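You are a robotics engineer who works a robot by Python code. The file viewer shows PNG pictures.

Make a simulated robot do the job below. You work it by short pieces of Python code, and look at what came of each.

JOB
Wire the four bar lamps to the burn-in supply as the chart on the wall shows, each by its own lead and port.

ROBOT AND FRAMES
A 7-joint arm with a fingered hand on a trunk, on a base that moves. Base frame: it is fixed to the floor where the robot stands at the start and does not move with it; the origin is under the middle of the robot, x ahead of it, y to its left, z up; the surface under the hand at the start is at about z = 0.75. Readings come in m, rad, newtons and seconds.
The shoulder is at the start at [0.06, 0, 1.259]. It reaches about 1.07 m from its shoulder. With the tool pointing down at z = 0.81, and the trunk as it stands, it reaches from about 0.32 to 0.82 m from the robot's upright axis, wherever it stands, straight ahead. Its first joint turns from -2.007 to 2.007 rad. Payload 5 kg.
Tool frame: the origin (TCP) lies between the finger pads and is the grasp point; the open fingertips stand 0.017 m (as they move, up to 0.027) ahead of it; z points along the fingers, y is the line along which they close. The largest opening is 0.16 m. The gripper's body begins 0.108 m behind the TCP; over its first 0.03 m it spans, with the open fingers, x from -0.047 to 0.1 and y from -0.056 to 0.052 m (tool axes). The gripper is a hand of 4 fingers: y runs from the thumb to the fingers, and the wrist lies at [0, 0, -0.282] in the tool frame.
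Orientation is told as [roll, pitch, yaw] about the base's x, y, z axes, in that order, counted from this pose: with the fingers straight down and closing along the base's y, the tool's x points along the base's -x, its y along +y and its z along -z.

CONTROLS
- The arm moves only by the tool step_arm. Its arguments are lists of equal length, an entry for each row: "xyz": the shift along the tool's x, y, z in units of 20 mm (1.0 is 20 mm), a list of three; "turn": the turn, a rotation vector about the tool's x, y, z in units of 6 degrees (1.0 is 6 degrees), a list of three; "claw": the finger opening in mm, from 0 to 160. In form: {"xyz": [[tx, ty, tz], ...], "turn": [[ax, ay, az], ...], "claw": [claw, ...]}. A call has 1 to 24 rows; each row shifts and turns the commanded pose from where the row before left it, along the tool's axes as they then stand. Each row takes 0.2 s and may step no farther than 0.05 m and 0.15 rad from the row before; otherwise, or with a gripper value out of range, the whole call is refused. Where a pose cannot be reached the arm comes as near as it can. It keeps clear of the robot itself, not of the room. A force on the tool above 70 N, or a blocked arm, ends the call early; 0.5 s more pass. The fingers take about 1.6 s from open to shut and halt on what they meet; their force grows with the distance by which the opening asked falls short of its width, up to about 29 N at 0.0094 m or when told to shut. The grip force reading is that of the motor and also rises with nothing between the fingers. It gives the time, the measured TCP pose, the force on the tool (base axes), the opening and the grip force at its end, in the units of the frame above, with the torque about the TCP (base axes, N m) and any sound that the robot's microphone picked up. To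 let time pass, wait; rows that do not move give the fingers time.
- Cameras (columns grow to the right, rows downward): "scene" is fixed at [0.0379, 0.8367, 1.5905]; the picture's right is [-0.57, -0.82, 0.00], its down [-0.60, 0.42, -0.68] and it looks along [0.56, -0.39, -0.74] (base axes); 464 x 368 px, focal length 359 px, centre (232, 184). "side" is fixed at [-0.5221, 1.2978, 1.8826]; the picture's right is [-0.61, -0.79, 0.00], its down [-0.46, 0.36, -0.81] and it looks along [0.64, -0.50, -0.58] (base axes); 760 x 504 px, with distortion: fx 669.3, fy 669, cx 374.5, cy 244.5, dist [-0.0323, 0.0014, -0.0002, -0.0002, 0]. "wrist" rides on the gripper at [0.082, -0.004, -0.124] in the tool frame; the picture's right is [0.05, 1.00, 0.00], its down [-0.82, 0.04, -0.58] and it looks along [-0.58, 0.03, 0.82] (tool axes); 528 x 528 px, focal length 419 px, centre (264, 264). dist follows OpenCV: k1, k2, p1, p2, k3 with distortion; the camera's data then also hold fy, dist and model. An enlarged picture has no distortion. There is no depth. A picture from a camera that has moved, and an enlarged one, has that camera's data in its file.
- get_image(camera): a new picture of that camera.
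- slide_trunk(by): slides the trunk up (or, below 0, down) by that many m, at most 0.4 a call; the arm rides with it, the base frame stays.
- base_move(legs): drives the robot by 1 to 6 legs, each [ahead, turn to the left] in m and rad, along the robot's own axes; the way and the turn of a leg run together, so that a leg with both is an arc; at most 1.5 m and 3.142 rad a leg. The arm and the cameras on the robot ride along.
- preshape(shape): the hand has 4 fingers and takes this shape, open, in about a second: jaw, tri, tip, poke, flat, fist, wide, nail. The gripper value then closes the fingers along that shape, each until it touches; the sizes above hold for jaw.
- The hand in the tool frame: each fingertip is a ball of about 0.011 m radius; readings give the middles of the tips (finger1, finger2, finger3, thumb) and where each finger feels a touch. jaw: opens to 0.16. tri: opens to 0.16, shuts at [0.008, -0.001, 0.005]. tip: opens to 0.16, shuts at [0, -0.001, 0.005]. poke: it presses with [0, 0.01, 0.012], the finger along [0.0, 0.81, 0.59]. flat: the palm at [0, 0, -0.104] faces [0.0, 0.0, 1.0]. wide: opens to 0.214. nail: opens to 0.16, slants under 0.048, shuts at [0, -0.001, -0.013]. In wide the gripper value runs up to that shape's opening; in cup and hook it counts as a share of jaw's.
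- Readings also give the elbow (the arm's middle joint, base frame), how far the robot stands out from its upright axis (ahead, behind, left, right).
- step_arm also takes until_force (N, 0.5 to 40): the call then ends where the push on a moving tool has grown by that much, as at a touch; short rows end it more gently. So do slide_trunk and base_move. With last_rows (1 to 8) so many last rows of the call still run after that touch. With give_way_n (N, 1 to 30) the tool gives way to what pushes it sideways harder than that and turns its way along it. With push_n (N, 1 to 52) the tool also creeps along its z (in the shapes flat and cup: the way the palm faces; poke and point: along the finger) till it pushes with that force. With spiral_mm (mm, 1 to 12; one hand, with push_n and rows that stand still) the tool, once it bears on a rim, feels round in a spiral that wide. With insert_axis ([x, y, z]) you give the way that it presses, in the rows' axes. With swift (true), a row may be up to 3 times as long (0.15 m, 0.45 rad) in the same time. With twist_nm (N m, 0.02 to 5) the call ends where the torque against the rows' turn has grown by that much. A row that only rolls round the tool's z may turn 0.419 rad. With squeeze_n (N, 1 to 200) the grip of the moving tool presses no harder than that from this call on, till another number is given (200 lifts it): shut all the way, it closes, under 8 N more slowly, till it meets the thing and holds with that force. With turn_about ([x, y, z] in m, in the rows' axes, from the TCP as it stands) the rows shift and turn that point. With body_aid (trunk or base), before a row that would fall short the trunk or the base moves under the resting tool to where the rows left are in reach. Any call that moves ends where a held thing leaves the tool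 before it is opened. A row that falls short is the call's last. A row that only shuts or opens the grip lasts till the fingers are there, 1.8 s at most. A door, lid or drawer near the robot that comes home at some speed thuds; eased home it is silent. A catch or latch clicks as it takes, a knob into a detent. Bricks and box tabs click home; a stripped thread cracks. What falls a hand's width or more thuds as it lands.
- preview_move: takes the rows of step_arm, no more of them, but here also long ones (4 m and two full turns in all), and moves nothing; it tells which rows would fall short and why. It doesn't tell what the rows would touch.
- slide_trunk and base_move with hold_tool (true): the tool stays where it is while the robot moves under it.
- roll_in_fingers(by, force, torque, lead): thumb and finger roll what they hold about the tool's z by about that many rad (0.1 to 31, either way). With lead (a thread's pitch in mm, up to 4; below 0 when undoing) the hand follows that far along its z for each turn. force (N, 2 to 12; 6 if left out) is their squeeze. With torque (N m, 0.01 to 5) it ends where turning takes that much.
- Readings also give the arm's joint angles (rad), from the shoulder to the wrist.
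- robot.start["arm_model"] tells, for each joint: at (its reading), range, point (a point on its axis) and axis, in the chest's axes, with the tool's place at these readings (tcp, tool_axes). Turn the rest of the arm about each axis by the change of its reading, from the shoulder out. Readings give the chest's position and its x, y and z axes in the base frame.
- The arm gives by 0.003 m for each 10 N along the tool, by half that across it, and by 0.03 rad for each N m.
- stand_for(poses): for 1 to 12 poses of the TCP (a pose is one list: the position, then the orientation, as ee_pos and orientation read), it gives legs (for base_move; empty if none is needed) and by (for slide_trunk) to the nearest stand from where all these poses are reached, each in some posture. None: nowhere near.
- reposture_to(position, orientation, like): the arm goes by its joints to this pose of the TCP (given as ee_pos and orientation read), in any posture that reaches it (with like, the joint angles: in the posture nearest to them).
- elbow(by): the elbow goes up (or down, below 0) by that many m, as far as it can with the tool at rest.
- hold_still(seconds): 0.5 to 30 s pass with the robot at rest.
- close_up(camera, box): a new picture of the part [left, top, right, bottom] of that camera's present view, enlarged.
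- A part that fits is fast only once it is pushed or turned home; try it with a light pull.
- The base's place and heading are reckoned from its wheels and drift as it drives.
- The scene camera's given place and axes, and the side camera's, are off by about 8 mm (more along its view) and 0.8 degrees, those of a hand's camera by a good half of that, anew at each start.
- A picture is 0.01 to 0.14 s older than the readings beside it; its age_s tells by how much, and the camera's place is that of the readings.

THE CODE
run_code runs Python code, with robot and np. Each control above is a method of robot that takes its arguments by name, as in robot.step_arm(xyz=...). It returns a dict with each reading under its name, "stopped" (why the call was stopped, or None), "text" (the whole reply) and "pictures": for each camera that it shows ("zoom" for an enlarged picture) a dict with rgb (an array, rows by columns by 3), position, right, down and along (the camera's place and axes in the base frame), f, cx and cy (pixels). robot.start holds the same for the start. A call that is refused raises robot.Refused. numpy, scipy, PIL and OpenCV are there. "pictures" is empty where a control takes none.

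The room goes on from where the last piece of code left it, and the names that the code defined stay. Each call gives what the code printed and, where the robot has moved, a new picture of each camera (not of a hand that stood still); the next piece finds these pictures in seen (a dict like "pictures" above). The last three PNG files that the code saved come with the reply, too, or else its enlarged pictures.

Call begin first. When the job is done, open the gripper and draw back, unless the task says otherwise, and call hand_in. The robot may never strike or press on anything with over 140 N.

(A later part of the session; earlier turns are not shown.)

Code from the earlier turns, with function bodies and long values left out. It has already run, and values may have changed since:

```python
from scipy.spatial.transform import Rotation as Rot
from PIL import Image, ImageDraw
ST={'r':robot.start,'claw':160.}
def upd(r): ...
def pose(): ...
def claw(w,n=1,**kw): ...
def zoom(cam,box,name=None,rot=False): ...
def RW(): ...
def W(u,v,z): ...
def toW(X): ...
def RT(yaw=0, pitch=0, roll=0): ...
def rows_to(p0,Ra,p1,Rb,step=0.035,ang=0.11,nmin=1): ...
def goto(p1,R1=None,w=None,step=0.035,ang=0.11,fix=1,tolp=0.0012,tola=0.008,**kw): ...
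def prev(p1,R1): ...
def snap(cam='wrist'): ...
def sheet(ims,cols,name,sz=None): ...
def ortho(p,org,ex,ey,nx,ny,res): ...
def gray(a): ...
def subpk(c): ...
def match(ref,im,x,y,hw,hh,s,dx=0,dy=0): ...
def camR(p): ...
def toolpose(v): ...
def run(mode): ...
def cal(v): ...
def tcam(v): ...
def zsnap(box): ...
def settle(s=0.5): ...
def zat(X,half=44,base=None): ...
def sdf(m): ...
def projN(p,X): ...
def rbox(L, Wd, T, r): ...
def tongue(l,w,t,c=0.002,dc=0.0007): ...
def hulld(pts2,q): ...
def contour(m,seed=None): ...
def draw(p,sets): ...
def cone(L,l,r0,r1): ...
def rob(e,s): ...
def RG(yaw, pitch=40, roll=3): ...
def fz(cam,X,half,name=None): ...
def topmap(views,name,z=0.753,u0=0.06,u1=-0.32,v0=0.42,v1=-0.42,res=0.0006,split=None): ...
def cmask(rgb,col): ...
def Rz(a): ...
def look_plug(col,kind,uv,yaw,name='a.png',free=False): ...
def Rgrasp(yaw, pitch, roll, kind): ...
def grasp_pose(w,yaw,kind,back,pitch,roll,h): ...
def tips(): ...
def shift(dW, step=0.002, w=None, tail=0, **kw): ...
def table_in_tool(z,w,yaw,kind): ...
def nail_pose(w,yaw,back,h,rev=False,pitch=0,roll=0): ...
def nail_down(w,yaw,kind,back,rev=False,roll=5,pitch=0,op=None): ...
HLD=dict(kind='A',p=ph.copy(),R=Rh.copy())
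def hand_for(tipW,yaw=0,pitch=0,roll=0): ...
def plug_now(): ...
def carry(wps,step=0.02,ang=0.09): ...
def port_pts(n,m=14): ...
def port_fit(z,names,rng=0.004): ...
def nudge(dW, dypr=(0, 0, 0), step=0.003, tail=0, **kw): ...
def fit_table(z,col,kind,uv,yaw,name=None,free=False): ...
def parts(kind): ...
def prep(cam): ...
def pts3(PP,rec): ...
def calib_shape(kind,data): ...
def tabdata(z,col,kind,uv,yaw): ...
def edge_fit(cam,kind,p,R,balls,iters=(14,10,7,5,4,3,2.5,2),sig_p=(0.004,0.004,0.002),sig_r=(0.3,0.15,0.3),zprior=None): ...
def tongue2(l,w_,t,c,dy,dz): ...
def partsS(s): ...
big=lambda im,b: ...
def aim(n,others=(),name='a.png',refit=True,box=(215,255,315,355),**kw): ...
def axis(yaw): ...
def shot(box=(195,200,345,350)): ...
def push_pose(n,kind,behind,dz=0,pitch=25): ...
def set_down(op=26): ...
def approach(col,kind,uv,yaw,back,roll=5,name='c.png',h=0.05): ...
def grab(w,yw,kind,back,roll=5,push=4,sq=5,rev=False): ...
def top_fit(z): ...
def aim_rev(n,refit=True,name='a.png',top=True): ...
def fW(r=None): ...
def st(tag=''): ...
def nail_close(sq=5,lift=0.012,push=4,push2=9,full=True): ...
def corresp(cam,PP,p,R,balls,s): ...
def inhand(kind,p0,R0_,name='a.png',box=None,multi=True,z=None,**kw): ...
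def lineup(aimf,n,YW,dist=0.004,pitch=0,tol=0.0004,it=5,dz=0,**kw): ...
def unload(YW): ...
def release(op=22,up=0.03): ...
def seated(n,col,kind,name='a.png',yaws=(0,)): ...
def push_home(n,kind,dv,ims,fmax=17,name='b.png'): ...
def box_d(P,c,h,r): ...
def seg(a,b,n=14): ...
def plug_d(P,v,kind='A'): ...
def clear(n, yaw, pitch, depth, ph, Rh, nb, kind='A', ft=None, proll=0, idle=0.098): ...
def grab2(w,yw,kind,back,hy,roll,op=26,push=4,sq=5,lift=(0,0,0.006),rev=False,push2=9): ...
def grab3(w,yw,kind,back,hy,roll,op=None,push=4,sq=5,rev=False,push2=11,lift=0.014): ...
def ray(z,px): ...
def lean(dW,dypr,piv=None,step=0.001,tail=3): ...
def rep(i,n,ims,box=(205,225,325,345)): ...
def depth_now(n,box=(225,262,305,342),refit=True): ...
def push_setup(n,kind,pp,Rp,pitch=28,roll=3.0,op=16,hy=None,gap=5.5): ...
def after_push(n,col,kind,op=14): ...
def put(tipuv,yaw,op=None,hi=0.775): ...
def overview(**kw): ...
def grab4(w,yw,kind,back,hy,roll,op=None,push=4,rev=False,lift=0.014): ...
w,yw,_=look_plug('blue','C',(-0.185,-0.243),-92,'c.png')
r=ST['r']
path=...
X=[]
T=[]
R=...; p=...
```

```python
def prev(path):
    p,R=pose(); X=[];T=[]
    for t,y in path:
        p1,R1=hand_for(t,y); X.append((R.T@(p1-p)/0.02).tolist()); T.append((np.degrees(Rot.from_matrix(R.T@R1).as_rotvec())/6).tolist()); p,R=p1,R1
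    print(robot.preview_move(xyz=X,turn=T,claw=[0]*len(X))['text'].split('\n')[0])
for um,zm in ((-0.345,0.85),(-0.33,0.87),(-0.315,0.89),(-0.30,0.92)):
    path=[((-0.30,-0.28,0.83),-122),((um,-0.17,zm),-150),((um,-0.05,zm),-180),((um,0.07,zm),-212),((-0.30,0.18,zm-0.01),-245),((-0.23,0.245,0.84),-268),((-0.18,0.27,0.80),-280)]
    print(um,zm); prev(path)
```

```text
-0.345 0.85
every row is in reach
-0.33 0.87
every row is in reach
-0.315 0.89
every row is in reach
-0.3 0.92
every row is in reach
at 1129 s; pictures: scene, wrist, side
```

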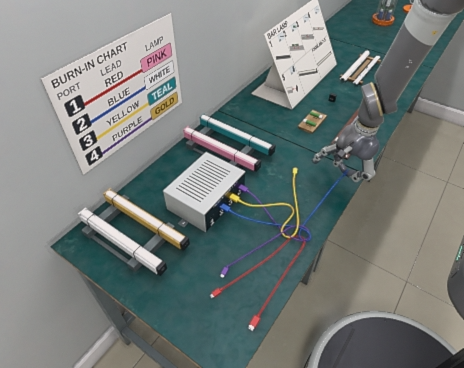

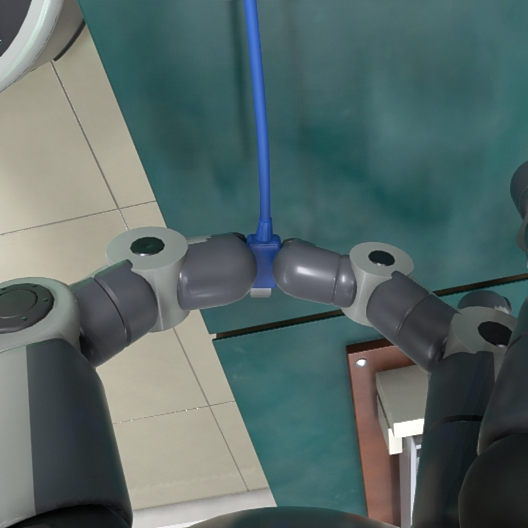

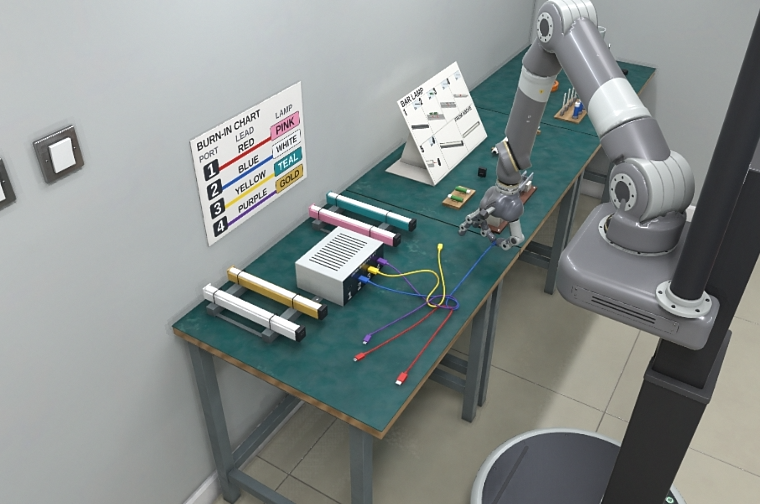

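```python
ok=carry([((-0.30,-0.28,0.83),-122),((-0.33,-0.17,0.875),-150),((-0.335,-0.05,0.875),-180),((-0.33,0.07,0.87),-212)],step=0.012,ang=0.06); settle(); st()
z=fz('side',W(-0.22,0.0,0.78),60,'b.png'); z=fz('scene',W(-0.22,0.0,0.78),60,'c.png')
```

```text
(array([-0.3017, -0.2801,  0.828 ]), array([-121.8193,    0.121 ,   -0.1283])) F [-0.7, 0.0, 0.5] w 0.0018 28.5 [ 0.62   0.819 -0.019  2.166  0.361  0.11  -0.522]
(array([-0.3315, -0.1695,  0.8768]), array([-150.1309,   -0.0485,    0.5026])) F [0.8, -0.5, -0.3] w 0.0018 29.1 [ 0.314  0.634 -0.093  2.423  0.723  0.026 -0.101]
(array([-0.3327, -0.0494,  0.8751]), array([179.855 ,  -0.2231,  -0.2416])) F [-0.2, -0.1, -0.6] w 0.0019 28.7 [-0.178  0.642 -0.246  2.464  1.094  0.101  0.379]
(array([-0.3297,  0.0687,  0.8688]), array([148.1557,  -0.1646,   0.102 ])) F [-0.2, -0.3, 0.2] w 0.0019 28.8 [-0.771  0.744 -0.518  2.417  1.147  0.353  1.143]
 F(u,v,z) [ 0.2 -0.2 -0.1] w 0.0019 idle None None thumb [-0.0013, -0.0078, -0.0024] fing [0.0004, 0.0047, -0.0024]
at 1138 s; pictures: scene, wrist, side, b.png, c.png
```

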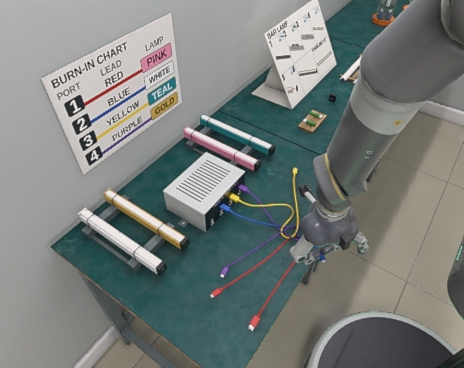

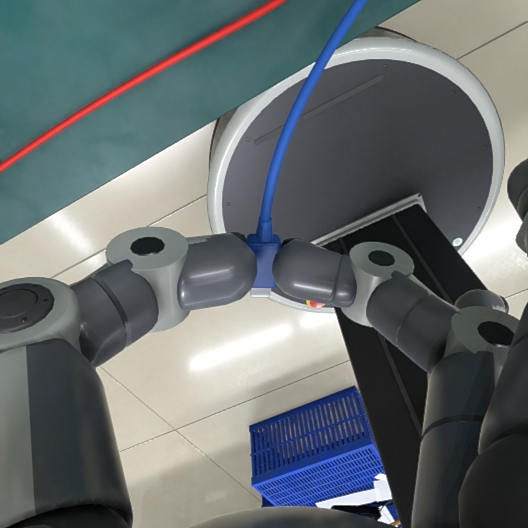

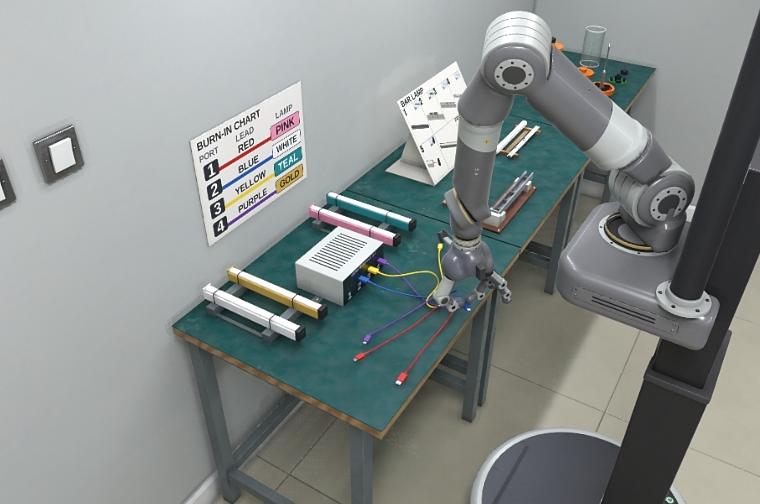

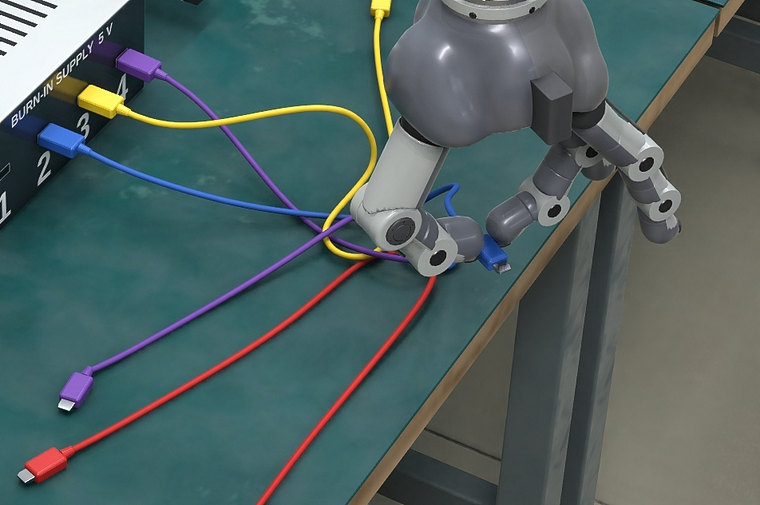

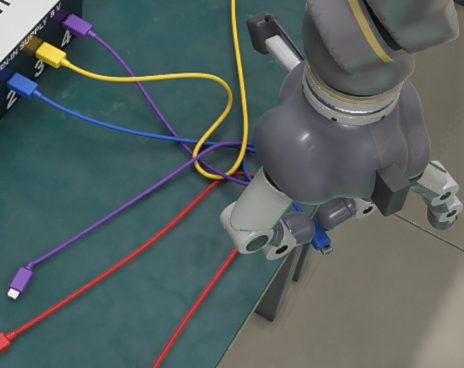

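```python
ok=carry([((-0.30,0.17,0.86),-245),((-0.235,0.225,0.84),-266),((-0.195,0.25,0.81),-276)],step=0.012,ang=0.06); settle(); st()
z=fz('side',W(-0.2,0.05,0.78),70,'b.png'); z=fz('scene',W(-0.2,0.02,0.78),60,'c.png')
```

```text
(array([-0.2984,  0.17  ,  0.8584]), array([115.1008,   0.235 ,  -0.3005])) F [0.0, -0.5, 0.6] w 0.0018 28.9 [-1.1    0.888 -0.681  2.257  1.065  0.625  1.93 ]
(array([-0.235 ,  0.2257,  0.8415]), array([94.0098,  0.065 ,  0.2157])) F [0.1, -1.5, -0.6] w 0.0018 28.3 [-1.148  1.045 -0.754  2.018  0.979  0.843  2.386]
(array([-0.1938,  0.2506,  0.8095]), array([83.9292, -0.1079, -0.0701])) F [0.7, 0.5, -0.3] w 0.0018 28.6 [-1.121  1.171 -0.754  1.855  1.002  0.909  2.58 ]
 F(u,v,z) [ 0.3 -0.5 -0. ] w 0.0018 idle None None thumb [-0.0002, -0.0076, -0.0015] fing [0.0003, 0.0054, -0.0019]
at 1145 s; pictures: scene, wrist, side, b.png, c.png
```

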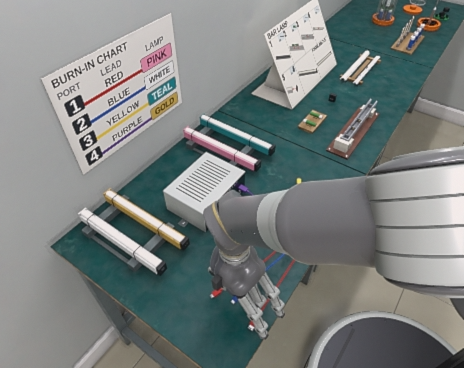

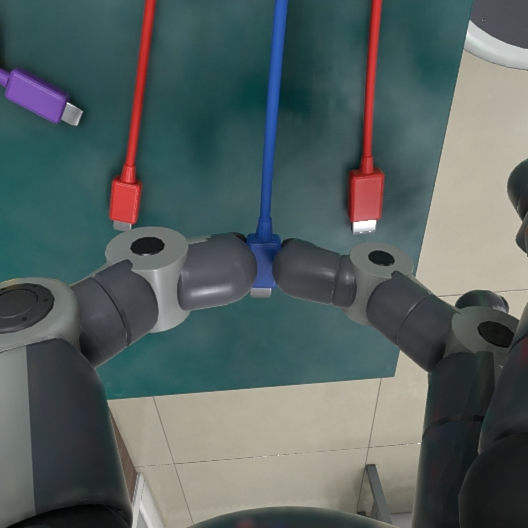

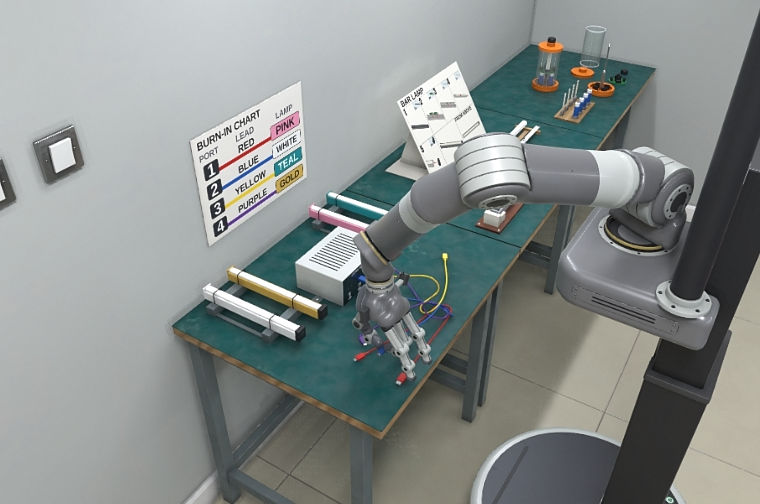

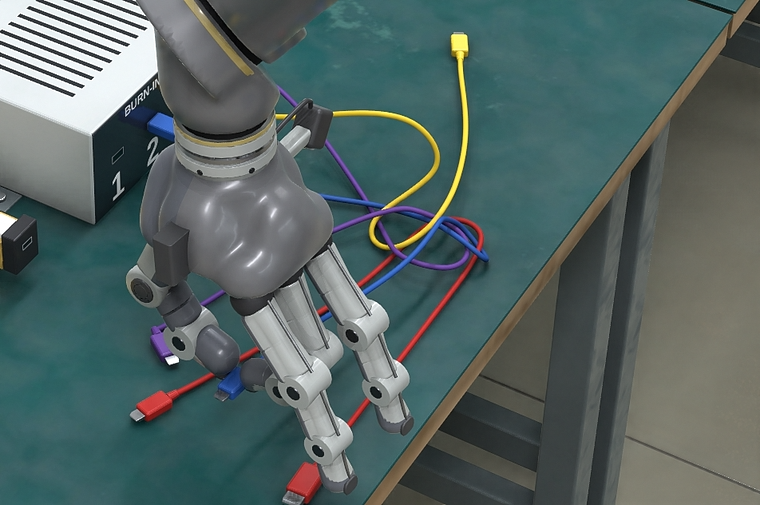

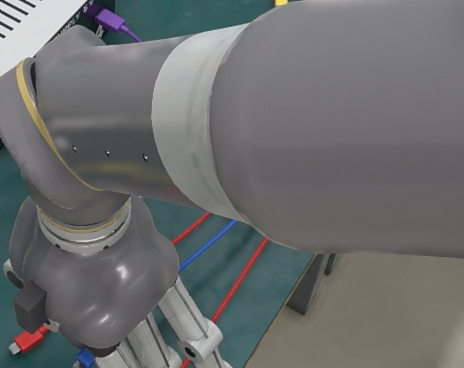

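```python
ok=carry([((-0.185,0.285,0.80),-278),((-0.175,0.32,0.79),-280)],step=0.008,ang=0.06); settle(); st()
z=fz('side',W(-0.2,0.0,0.78),50,'b.png')
HLD['p'],HLD['R']=inhand('C',HLD['p'],HLD['R'],name='a.png',multi=False)
```

```text
(array([-0.1854,  0.2833,  0.8001]), array([81.6899,  0.1227,  0.3301])) F [1.0, -0.2, 0.9] w 0.0018 29.2 [-1.147  1.223 -0.761  1.758  0.967  0.958  2.705]
(array([-0.1756,  0.3221,  0.7902]), array([80.147 ,  0.0069, -0.0133])) F [0.7, 0.0, 0.3] w 0.0018 28.4 [-1.173  1.276 -0.768  1.655  0.946  0.995  2.819]
 F(u,v,z) [ 0.  -0.4 -0.2] w 0.0018 idle None None thumb [-0.0003, -0.0089, -0.0013] fing [0.0005, 0.0046, -0.0024]  
in hand: front [-16.7  -1.7  -0. ] tip [-23.1  -1.7  -0.2] y,p(down+),r(left up+) [ 0.  -1.4 -2.5] cost 0.09
at 1148 s; pictures: scene, wrist, side, b.png, a.png
```

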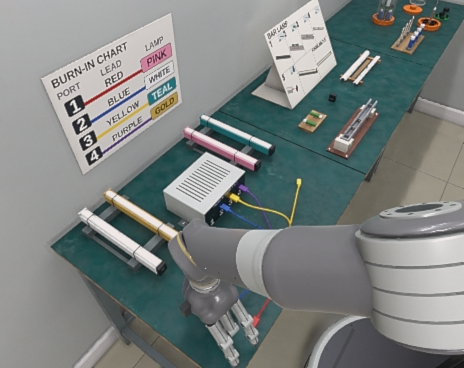

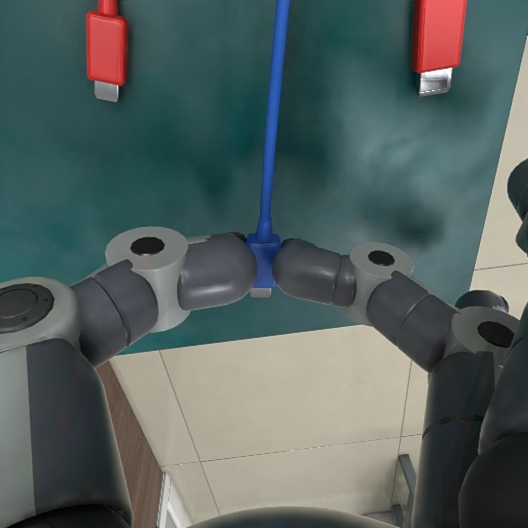

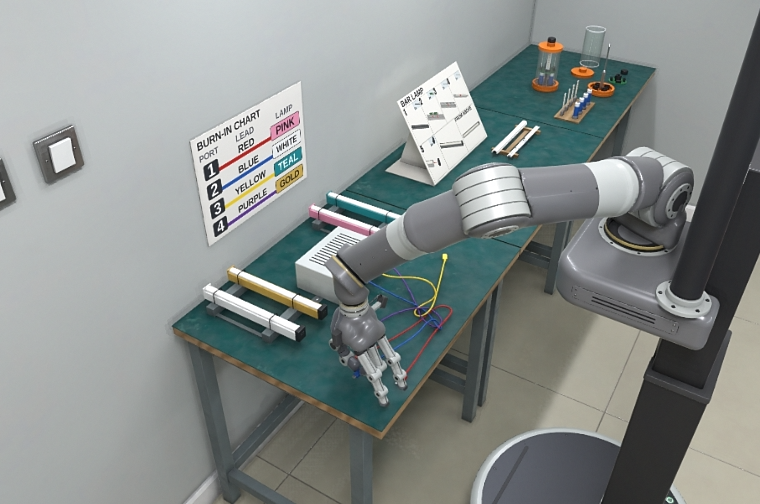

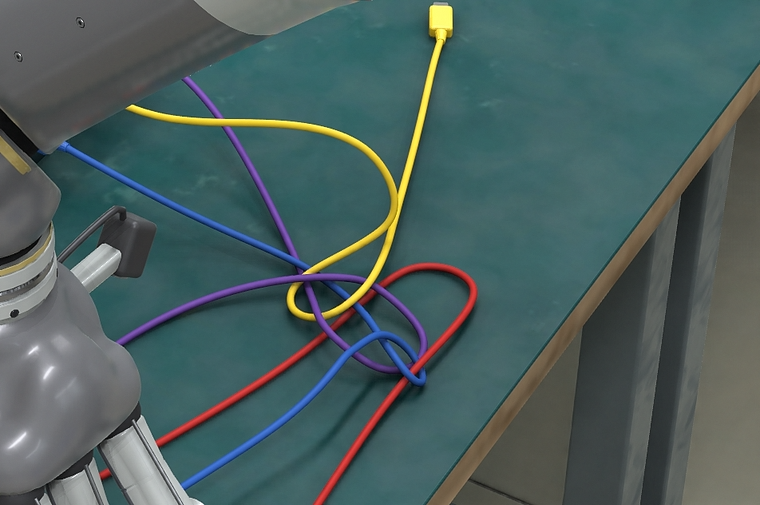

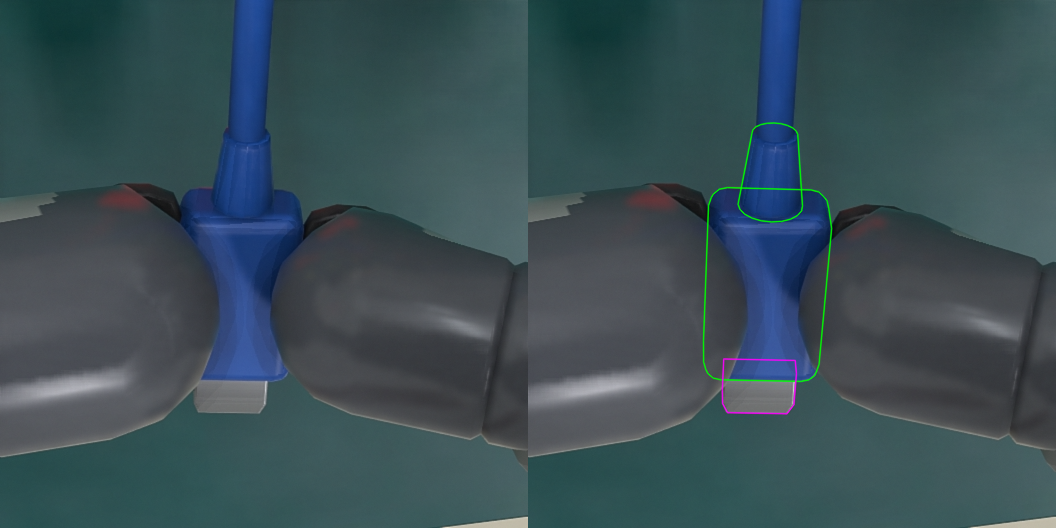

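```python
put((-0.17,0.315),-280,op=20)
r=shift([0,0,0.10],0.02)
for y in (-210,-140,-70):
    r=goto(W(-0.21,0.20,0.97),RT(y,0),w=40,fix=0,step=0.04,ang=0.14); assert not r['stopped']
vs=overview(order=(0,1)); print(ST['r']['joint angles'])
r=goto(W(-0.21,0.0,0.93),RT(0,-20),w=160,fix=0,step=0.045); settle(); v=cal(snap()); z=zat(W(-0.2,-0.01,0.76),110,v); Image.fromarray(z['rgb']).save('b.png')
fz('side',W(-0.19,-0.01,0.76),30,'c.png')
```

```text
set F(u,v,z) [-0.7 -0.2  1.2] w 0.0014 idle None None thumb [-0.0006, -0.0076, -0.0025] fing [-0.0009, 0.0053, -0.0015] stop 
plug z 0.7543921755453445
[0.349, 0.41, 0.068, 2.005, -0.36, 1.005, -2.089]
at 1174 s; pictures: scene, wrist, side, map.png, b.png, c.png
```

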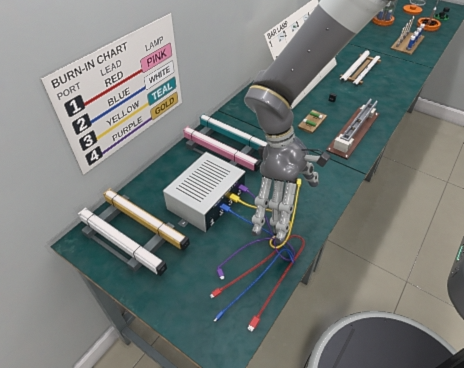

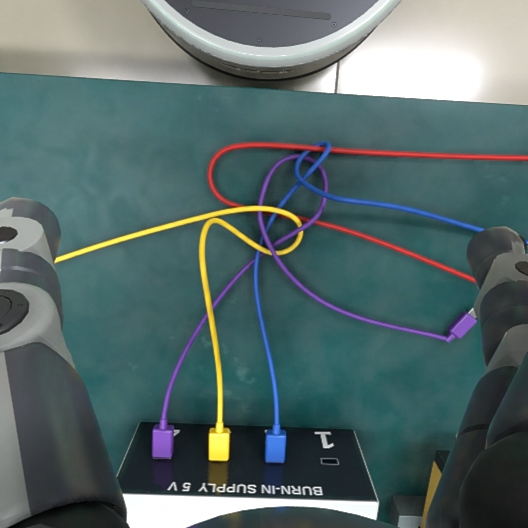

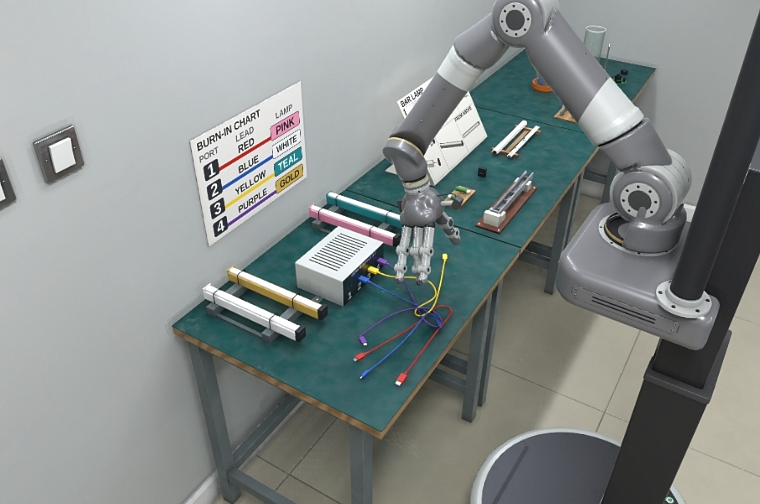

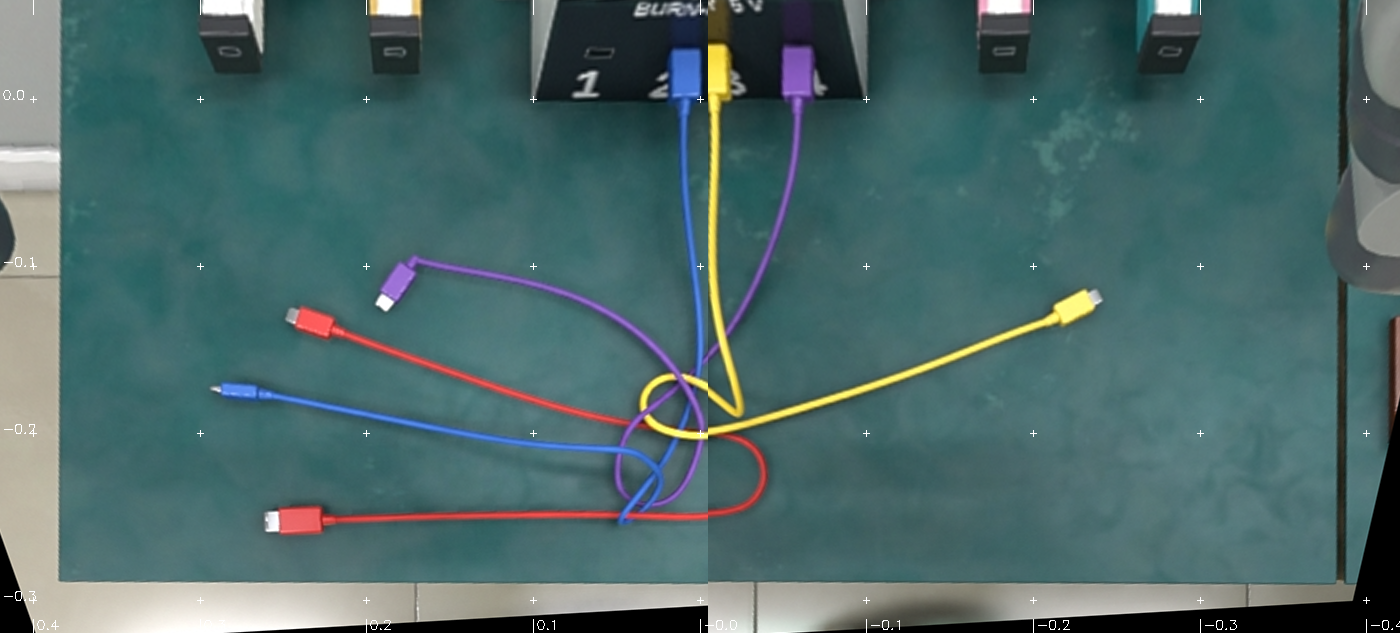

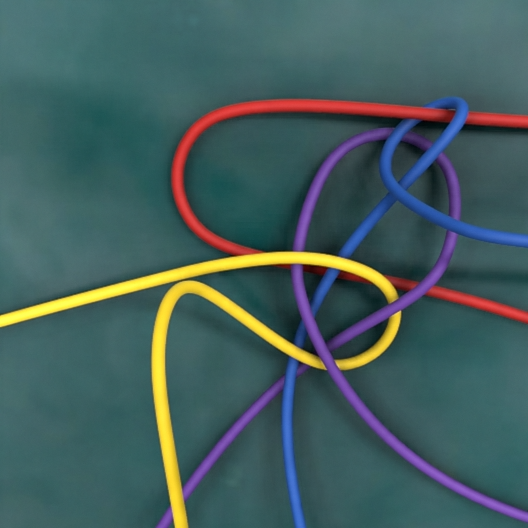

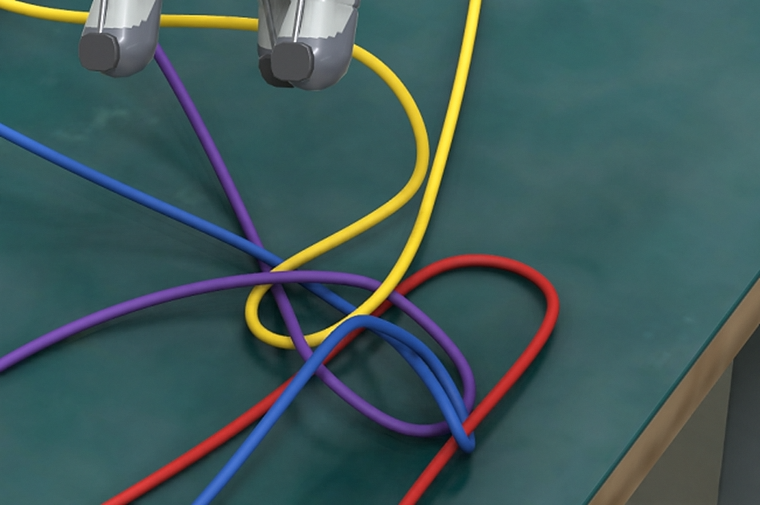

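```python
r=goto(W(-0.13,0.23,0.86),RT(40,0),w=100,fix=0,step=0.04); settle(); v=cal(snap())
z1=zat(W(-0.108,0.175,0.756),50,v); z2=zat(W(-0.175,0.275,0.756),50,v)
sheet([z1['rgb'],z2['rgb']],2,'b.png')
fz('side',W(-0.12,0.2,0.76),42,'c.png')
```

```text
at 1177 s; pictures: scene, wrist, side, b.png, c.png
```

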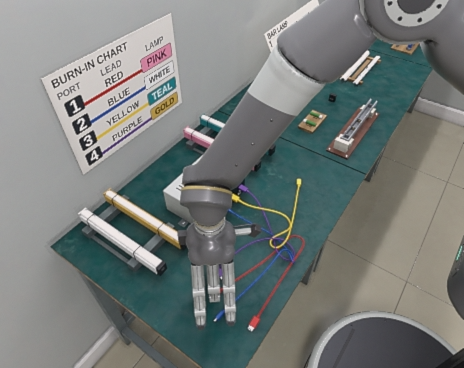

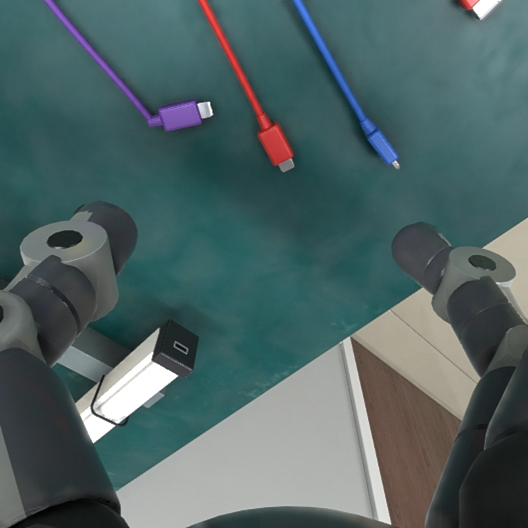

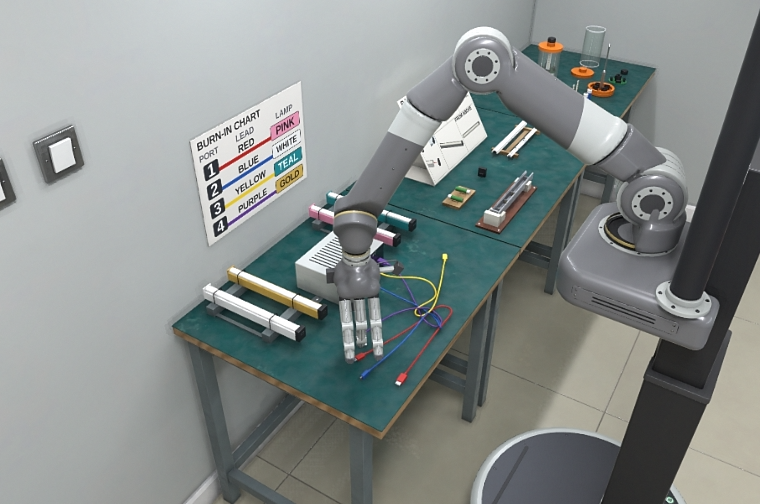

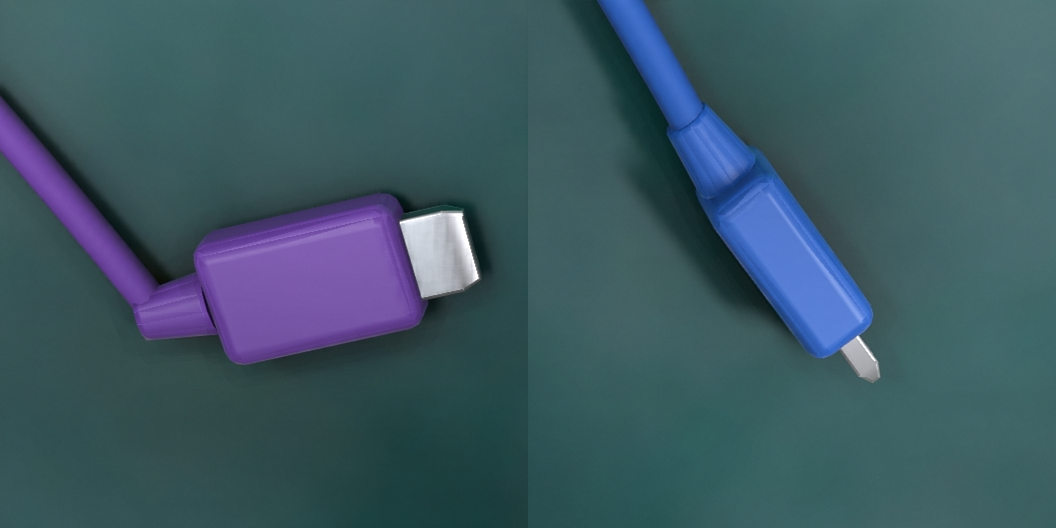

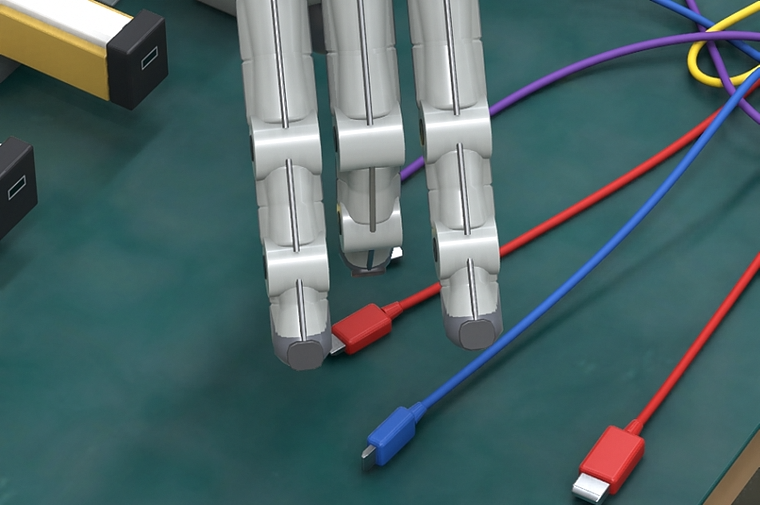

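```python
p,R=nail_pose((-0.131,0.243),60,0.0165,0.05,False,0,6); r=goto(p,R,w=21,fix=0)
w,yw,_=look_plug('red','C',(-0.131,0.243),68,'c.png'); print(tips())
grab4(w,yw,'C',0.016,yw-9,6,op=21,push=4)
```

```text
red C front at [-0.1311  0.2406  0.754 ] yaw 71.0 tilt [-0.0001 -0.    ] inliers 214 / 221
[[-0.2607  0.2643  0.8271]
 [-0.1569  0.2395  0.815 ]
 [-0.2328  0.3164  0.8272]
 [-0.1185  0.2164  0.8111]]
hover F(u,v,z) [0.4 0.7 0.3] w 0.0203 idle None None thumb None fing None  
t 1185.6 stop None p [0.3847, 0.6349, 0.7512] o [0.111, 0.0, 1.441] F [-0.8, 0.9, 0.6] T [-0.02, -0.03, 0.04] w 0.0202 gf 0.2
    mean force : [0.13, 0.17, 0.61]
    touch : [None, None, None, [0.0, -0.0246, -0.0021]]
in hand: front [-14.2   0.1  -3.8] tip [-20.5   1.1  -3.6] y,p(down+),r(left up+) [ 8.9  1.  -6. ] cost 0.10
pinch spot in tool [ 1.6313 -2.369  -4.0397]
closed 0.7493 F(u,v,z) [-0.6  0.2  5. ] w 0.0082 idle [0.0301, 0.1097, 0.0035] None thumb [0.0019, -0.0098, -0.005] fing [-0.0011, 0.0052, -0.0072]  
12 N 0.7492 gf 5 F(u,v,z) [-0.  -0.1  5.4] w 0.0082 idle [0.0308, 0.1117, 0.0041] None thumb [0.0028, -0.0096, -0.0045] fing [-0.0005, 0.0057, -0.0073]  
full 0.7490 gf 5 F(u,v,z) [-0.3 -0.2  5. ] w 0.0083 idle None None thumb [0.0022, -0.0099, -0.0047] fing [-0.0016, 0.0058, -0.0071]  
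lifted gf 29 F(u,v,z) [-0.1  0.  -0. ] w 0.0016 idle None None thumb [-0.0001, -0.0074, -0.0008] fing [-0.0003, 0.0056, -0.0022]  
in hand: front [-16.9  -1.5   0.1] tip [-23.3  -1.5   0. ] y,p(down+),r(left up+) [ 0.5 -1.1  3.5] cost 0.13
[[ 0.0302  0.0965  0.0043]
 [-0.0001  0.0106 -0.0122]
 [-0.0302  0.0958  0.0036]
 [ 0.0001 -0.0161 -0.0123]]
at 1199 s; pictures: scene, wrist, side, c.png, a.png
```

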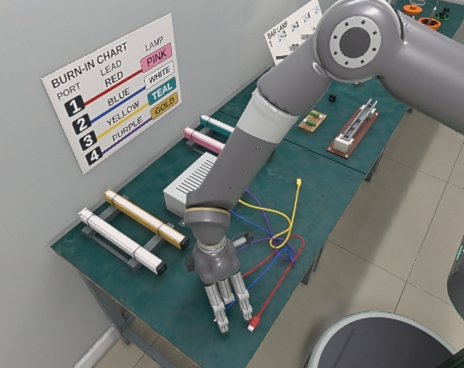

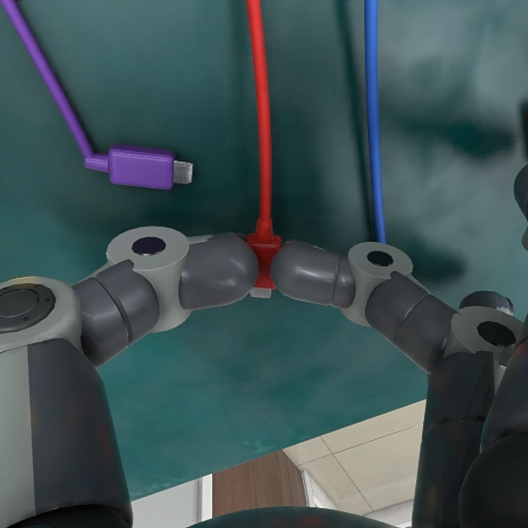

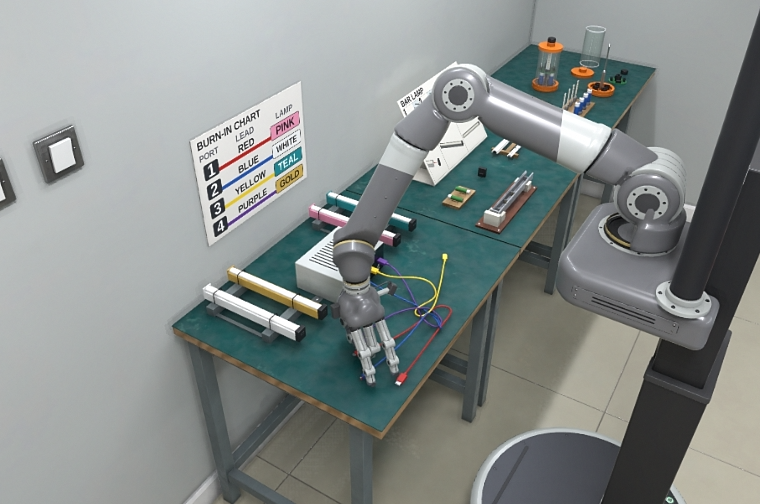

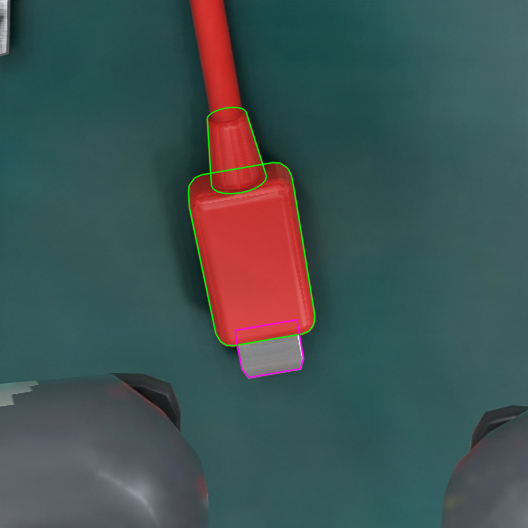

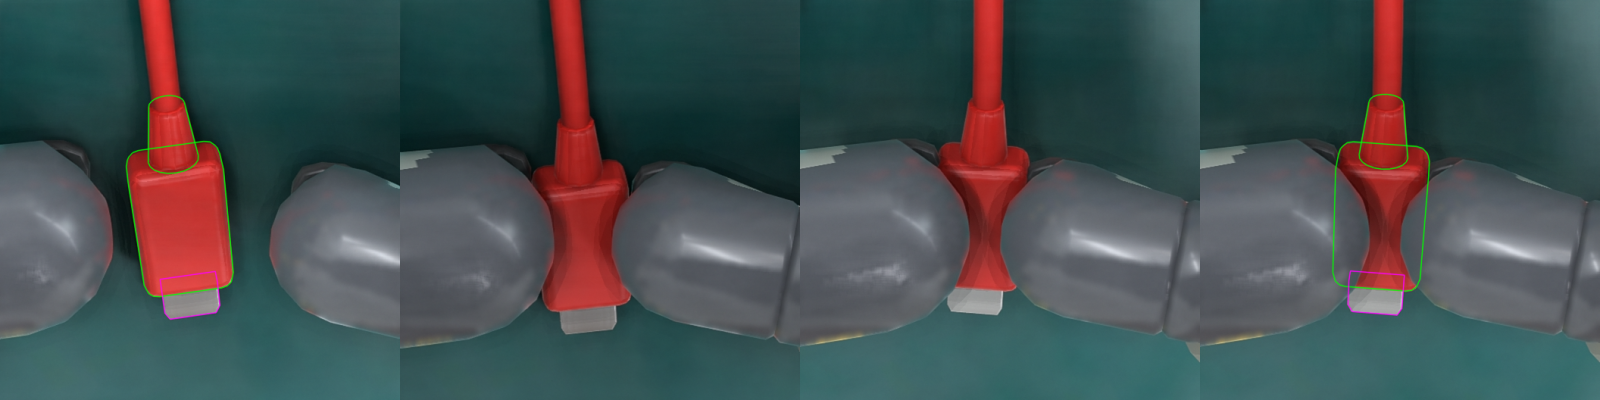

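```python
ok=carry([((-0.135,0.27,0.80),72),((-0.17,0.32,0.805),82),((-0.22,0.335,0.805),90),((-0.265,0.335,0.80),96)],step=0.010,ang=0.06); settle(); st()
z=fz('side',W(-0.2,0.03,0.76),45,'b.png')
```

```text
(array([-0.1364,  0.2713,  0.7995]), array([71.7975,  0.0246, -0.0847])) F [0.3, 0.4, 0.8] w 0.0015 29.0 [-0.374  1.023  0.199  1.731 -0.693  0.494 -1.967]
(array([-0.1704,  0.3191,  0.8068]), array([82.2243,  0.1386, -0.0263])) F [0.5, -0.9, 0.0] w 0.0015 28.6 [-0.454  1.007  0.225  1.754 -0.745  0.499 -2.004]
(array([-0.22  ,  0.3356,  0.8039]), array([89.9571, -0.0916,  0.0861])) F [1.0, 0.0, 0.1] w 0.0015 28.9 [-0.527  0.977  0.216  1.854 -0.791  0.417 -1.969]
(array([-0.2639,  0.3352,  0.7987]), array([95.8617,  0.1392, -0.0836])) F [-0.2, -0.8, 0.2] w 0.0005 28.6 [-0.618  0.949  0.166  1.953 -0.833  0.319 -1.901]
 F(u,v,z) [ 0.3 -0.4  0.1] w 0.0005 idle None None thumb [-0.0001, -0.0082, -0.0011] fing [0.0, 0.0051, -0.0009]
at 1205 s; pictures: scene, wrist, side, b.png
```

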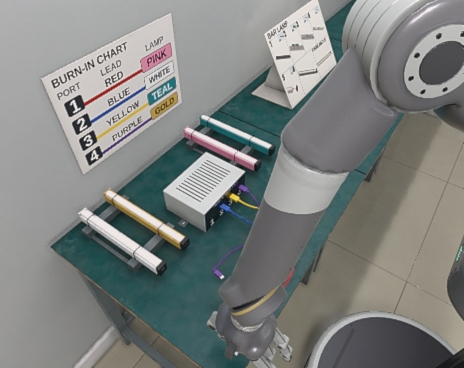

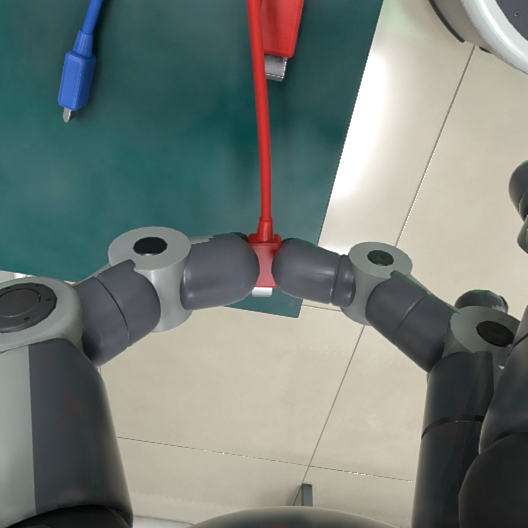

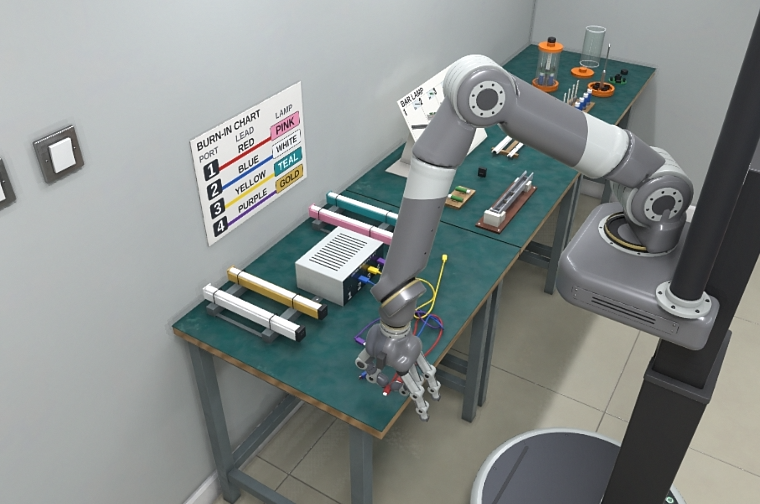

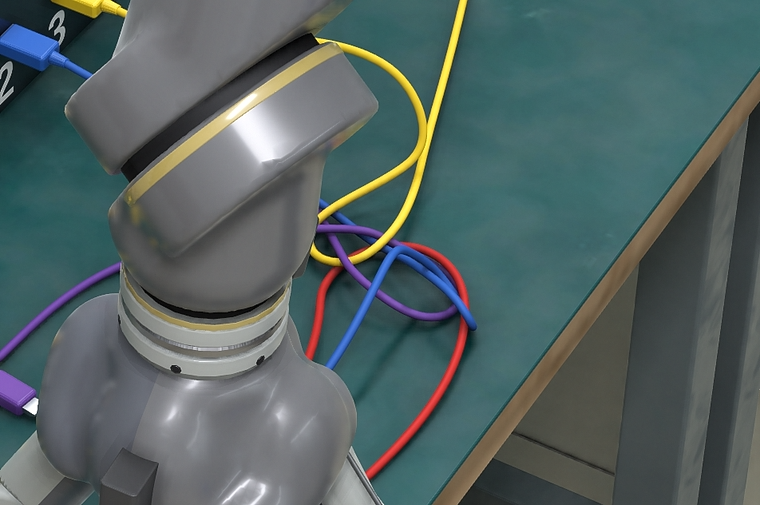

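```python
ok=carry([((-0.228,0.345,0.785),88)],step=0.008); assert ok
HLD['p'],HLD['R']=inhand('C',HLD['p'],HLD['R'],name=None,multi=False)
def put_level(tipuv,yaw,op=20):
    for zz in (0.77,0.76):
        r=goto(*hand_for((tipuv[0],tipuv[1],zz),yaw),fix=0,step=0.005); assert not r['stopped']
    r=shift([0,0,-0.009],0.00075,until_force=2.5); st('set'); print(plug_now()); assert plug_now()[0][2]<0.758
    settle(1); r=claw(op,4); r=shift([0,0,0.035],0.006)
put_level((-0.228,0.345),88)
w,yw,_=look_plug('red','C',(-0.228,0.336),88,'c.png'); print(tips())
```

```text
(array([-0.2302,  0.3422,  0.7867]), array([88.2318, -0.0376,  0.4303])) F [-0.1, 0.3, 0.0] w 0.0005 29.0 [-0.569  1.012  0.195  1.84  -0.791  0.393 -1.899]
in hand: front [-17.6  -1.1   1.6] tip [-24.   -1.1   1.4] y,p(down+),r(left up+) [ 0.5 -1.5 -1.7] cost 0.09
set F(u,v,z) [ 0.3 -1.3 -0.1] w 0.0005 idle None None thumb [-0.0001, -0.0078, -0.0007] fing [0.0009, 0.0051, -0.0014] stop 
(array([-0.2287,  0.3438,  0.7524]), array([87.9654,  0.311 , -0.2623]))
red C front at [-0.2307  0.3286  0.754 ] yaw 97.3 tilt [-0. -0.] inliers 219 / 226
[[-0.3475  0.2955  0.7991]
 [-0.25    0.3211  0.8011]
 [-0.3523  0.3556  0.8057]
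 [-0.2072  0.319   0.8007]]
at 1217 s; pictures: scene, wrist, side, c.png
```

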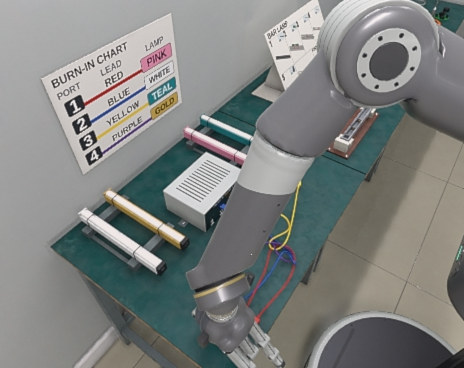

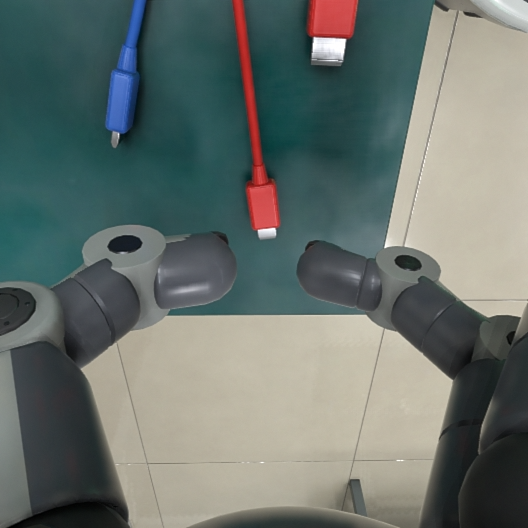

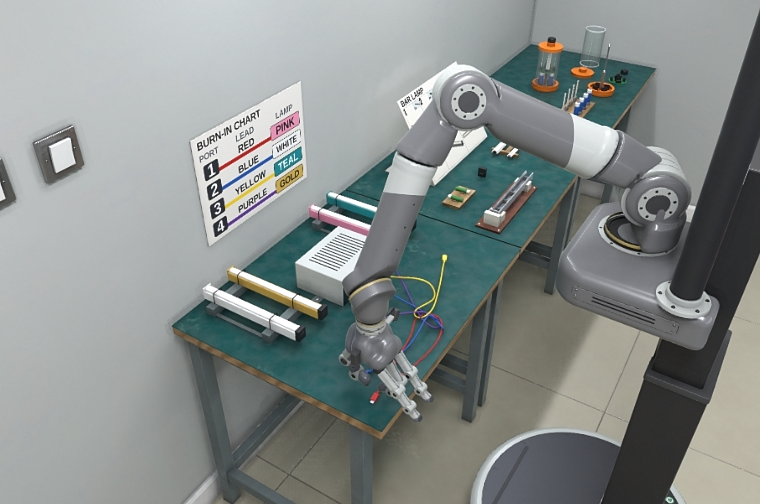

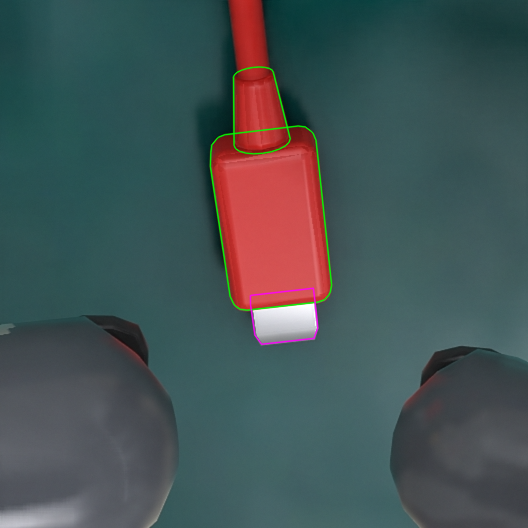

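```python
grab4(w,yw,'C',0.018,yw+11,0.3,op=22,push=4)
```

```text
hover F(u,v,z) [-0.4  0.1  0.6] w 0.021 idle None None thumb None fing None  
t 1223.0 stop None p [0.2686, 0.6778, 0.7504] o [0.006, -0.002, 2.244] F [0.2, -0.8, 0.0] T [0.04, -0.03, 0.04] w 0.0224 gf 0.0
    mean force : [0.04, 0.2, 0.4]
    touch : [None, None, None, [-0.0002, -0.0243, -0.001]]
in hand: front [-17.7  -5.8  -5.2] tip [-23.9  -7.   -5.2] y,p(down+),r(left up+) [-11.1  -0.6  -0.9] cost 0.08
pinch spot in tool [ 0.0095 -2.3222 -4.9602]
closed 0.7472 F(u,v,z) [0.4 0.2 3.9] w 0.0112 idle None None thumb [-0.0011, -0.0126, -0.0062] fing [0.0014, 0.0066, -0.0103]  
12 N 0.7471 gf 12 F(u,v,z) [1.  0.2 3.1] w 0.0085 idle None None thumb [-0.0032, -0.0089, -0.0073] fing [0.0014, 0.0058, -0.0082]  
full 0.7479 gf 29 F(u,v,z) [ 0.7 -0.2  3.8] w 0.0063 idle None None thumb [-0.0028, -0.0082, -0.0075] fing [0.0024, 0.0054, -0.0057]  
lifted gf 29 F(u,v,z) [ 0.1 -0.1 -0.1] w 0.0052 idle None None thumb [-0.0016, -0.0081, -0.0066] fing [0.0014, 0.005, -0.0057]  
in hand: front [-17.5  -1.4  -5.2] tip [-23.9  -1.5  -5.3] y,p(down+),r(left up+) [-0.6 -1.3 -0.6] cost 0.11
[[ 0.0303  0.0951  0.0054]
 [-0.0002  0.013  -0.0119]
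 [-0.0299  0.0946  0.0044]
 [ 0.0003 -0.0162 -0.0136]]
at 1231 s; pictures: scene, wrist, side, a.png
```

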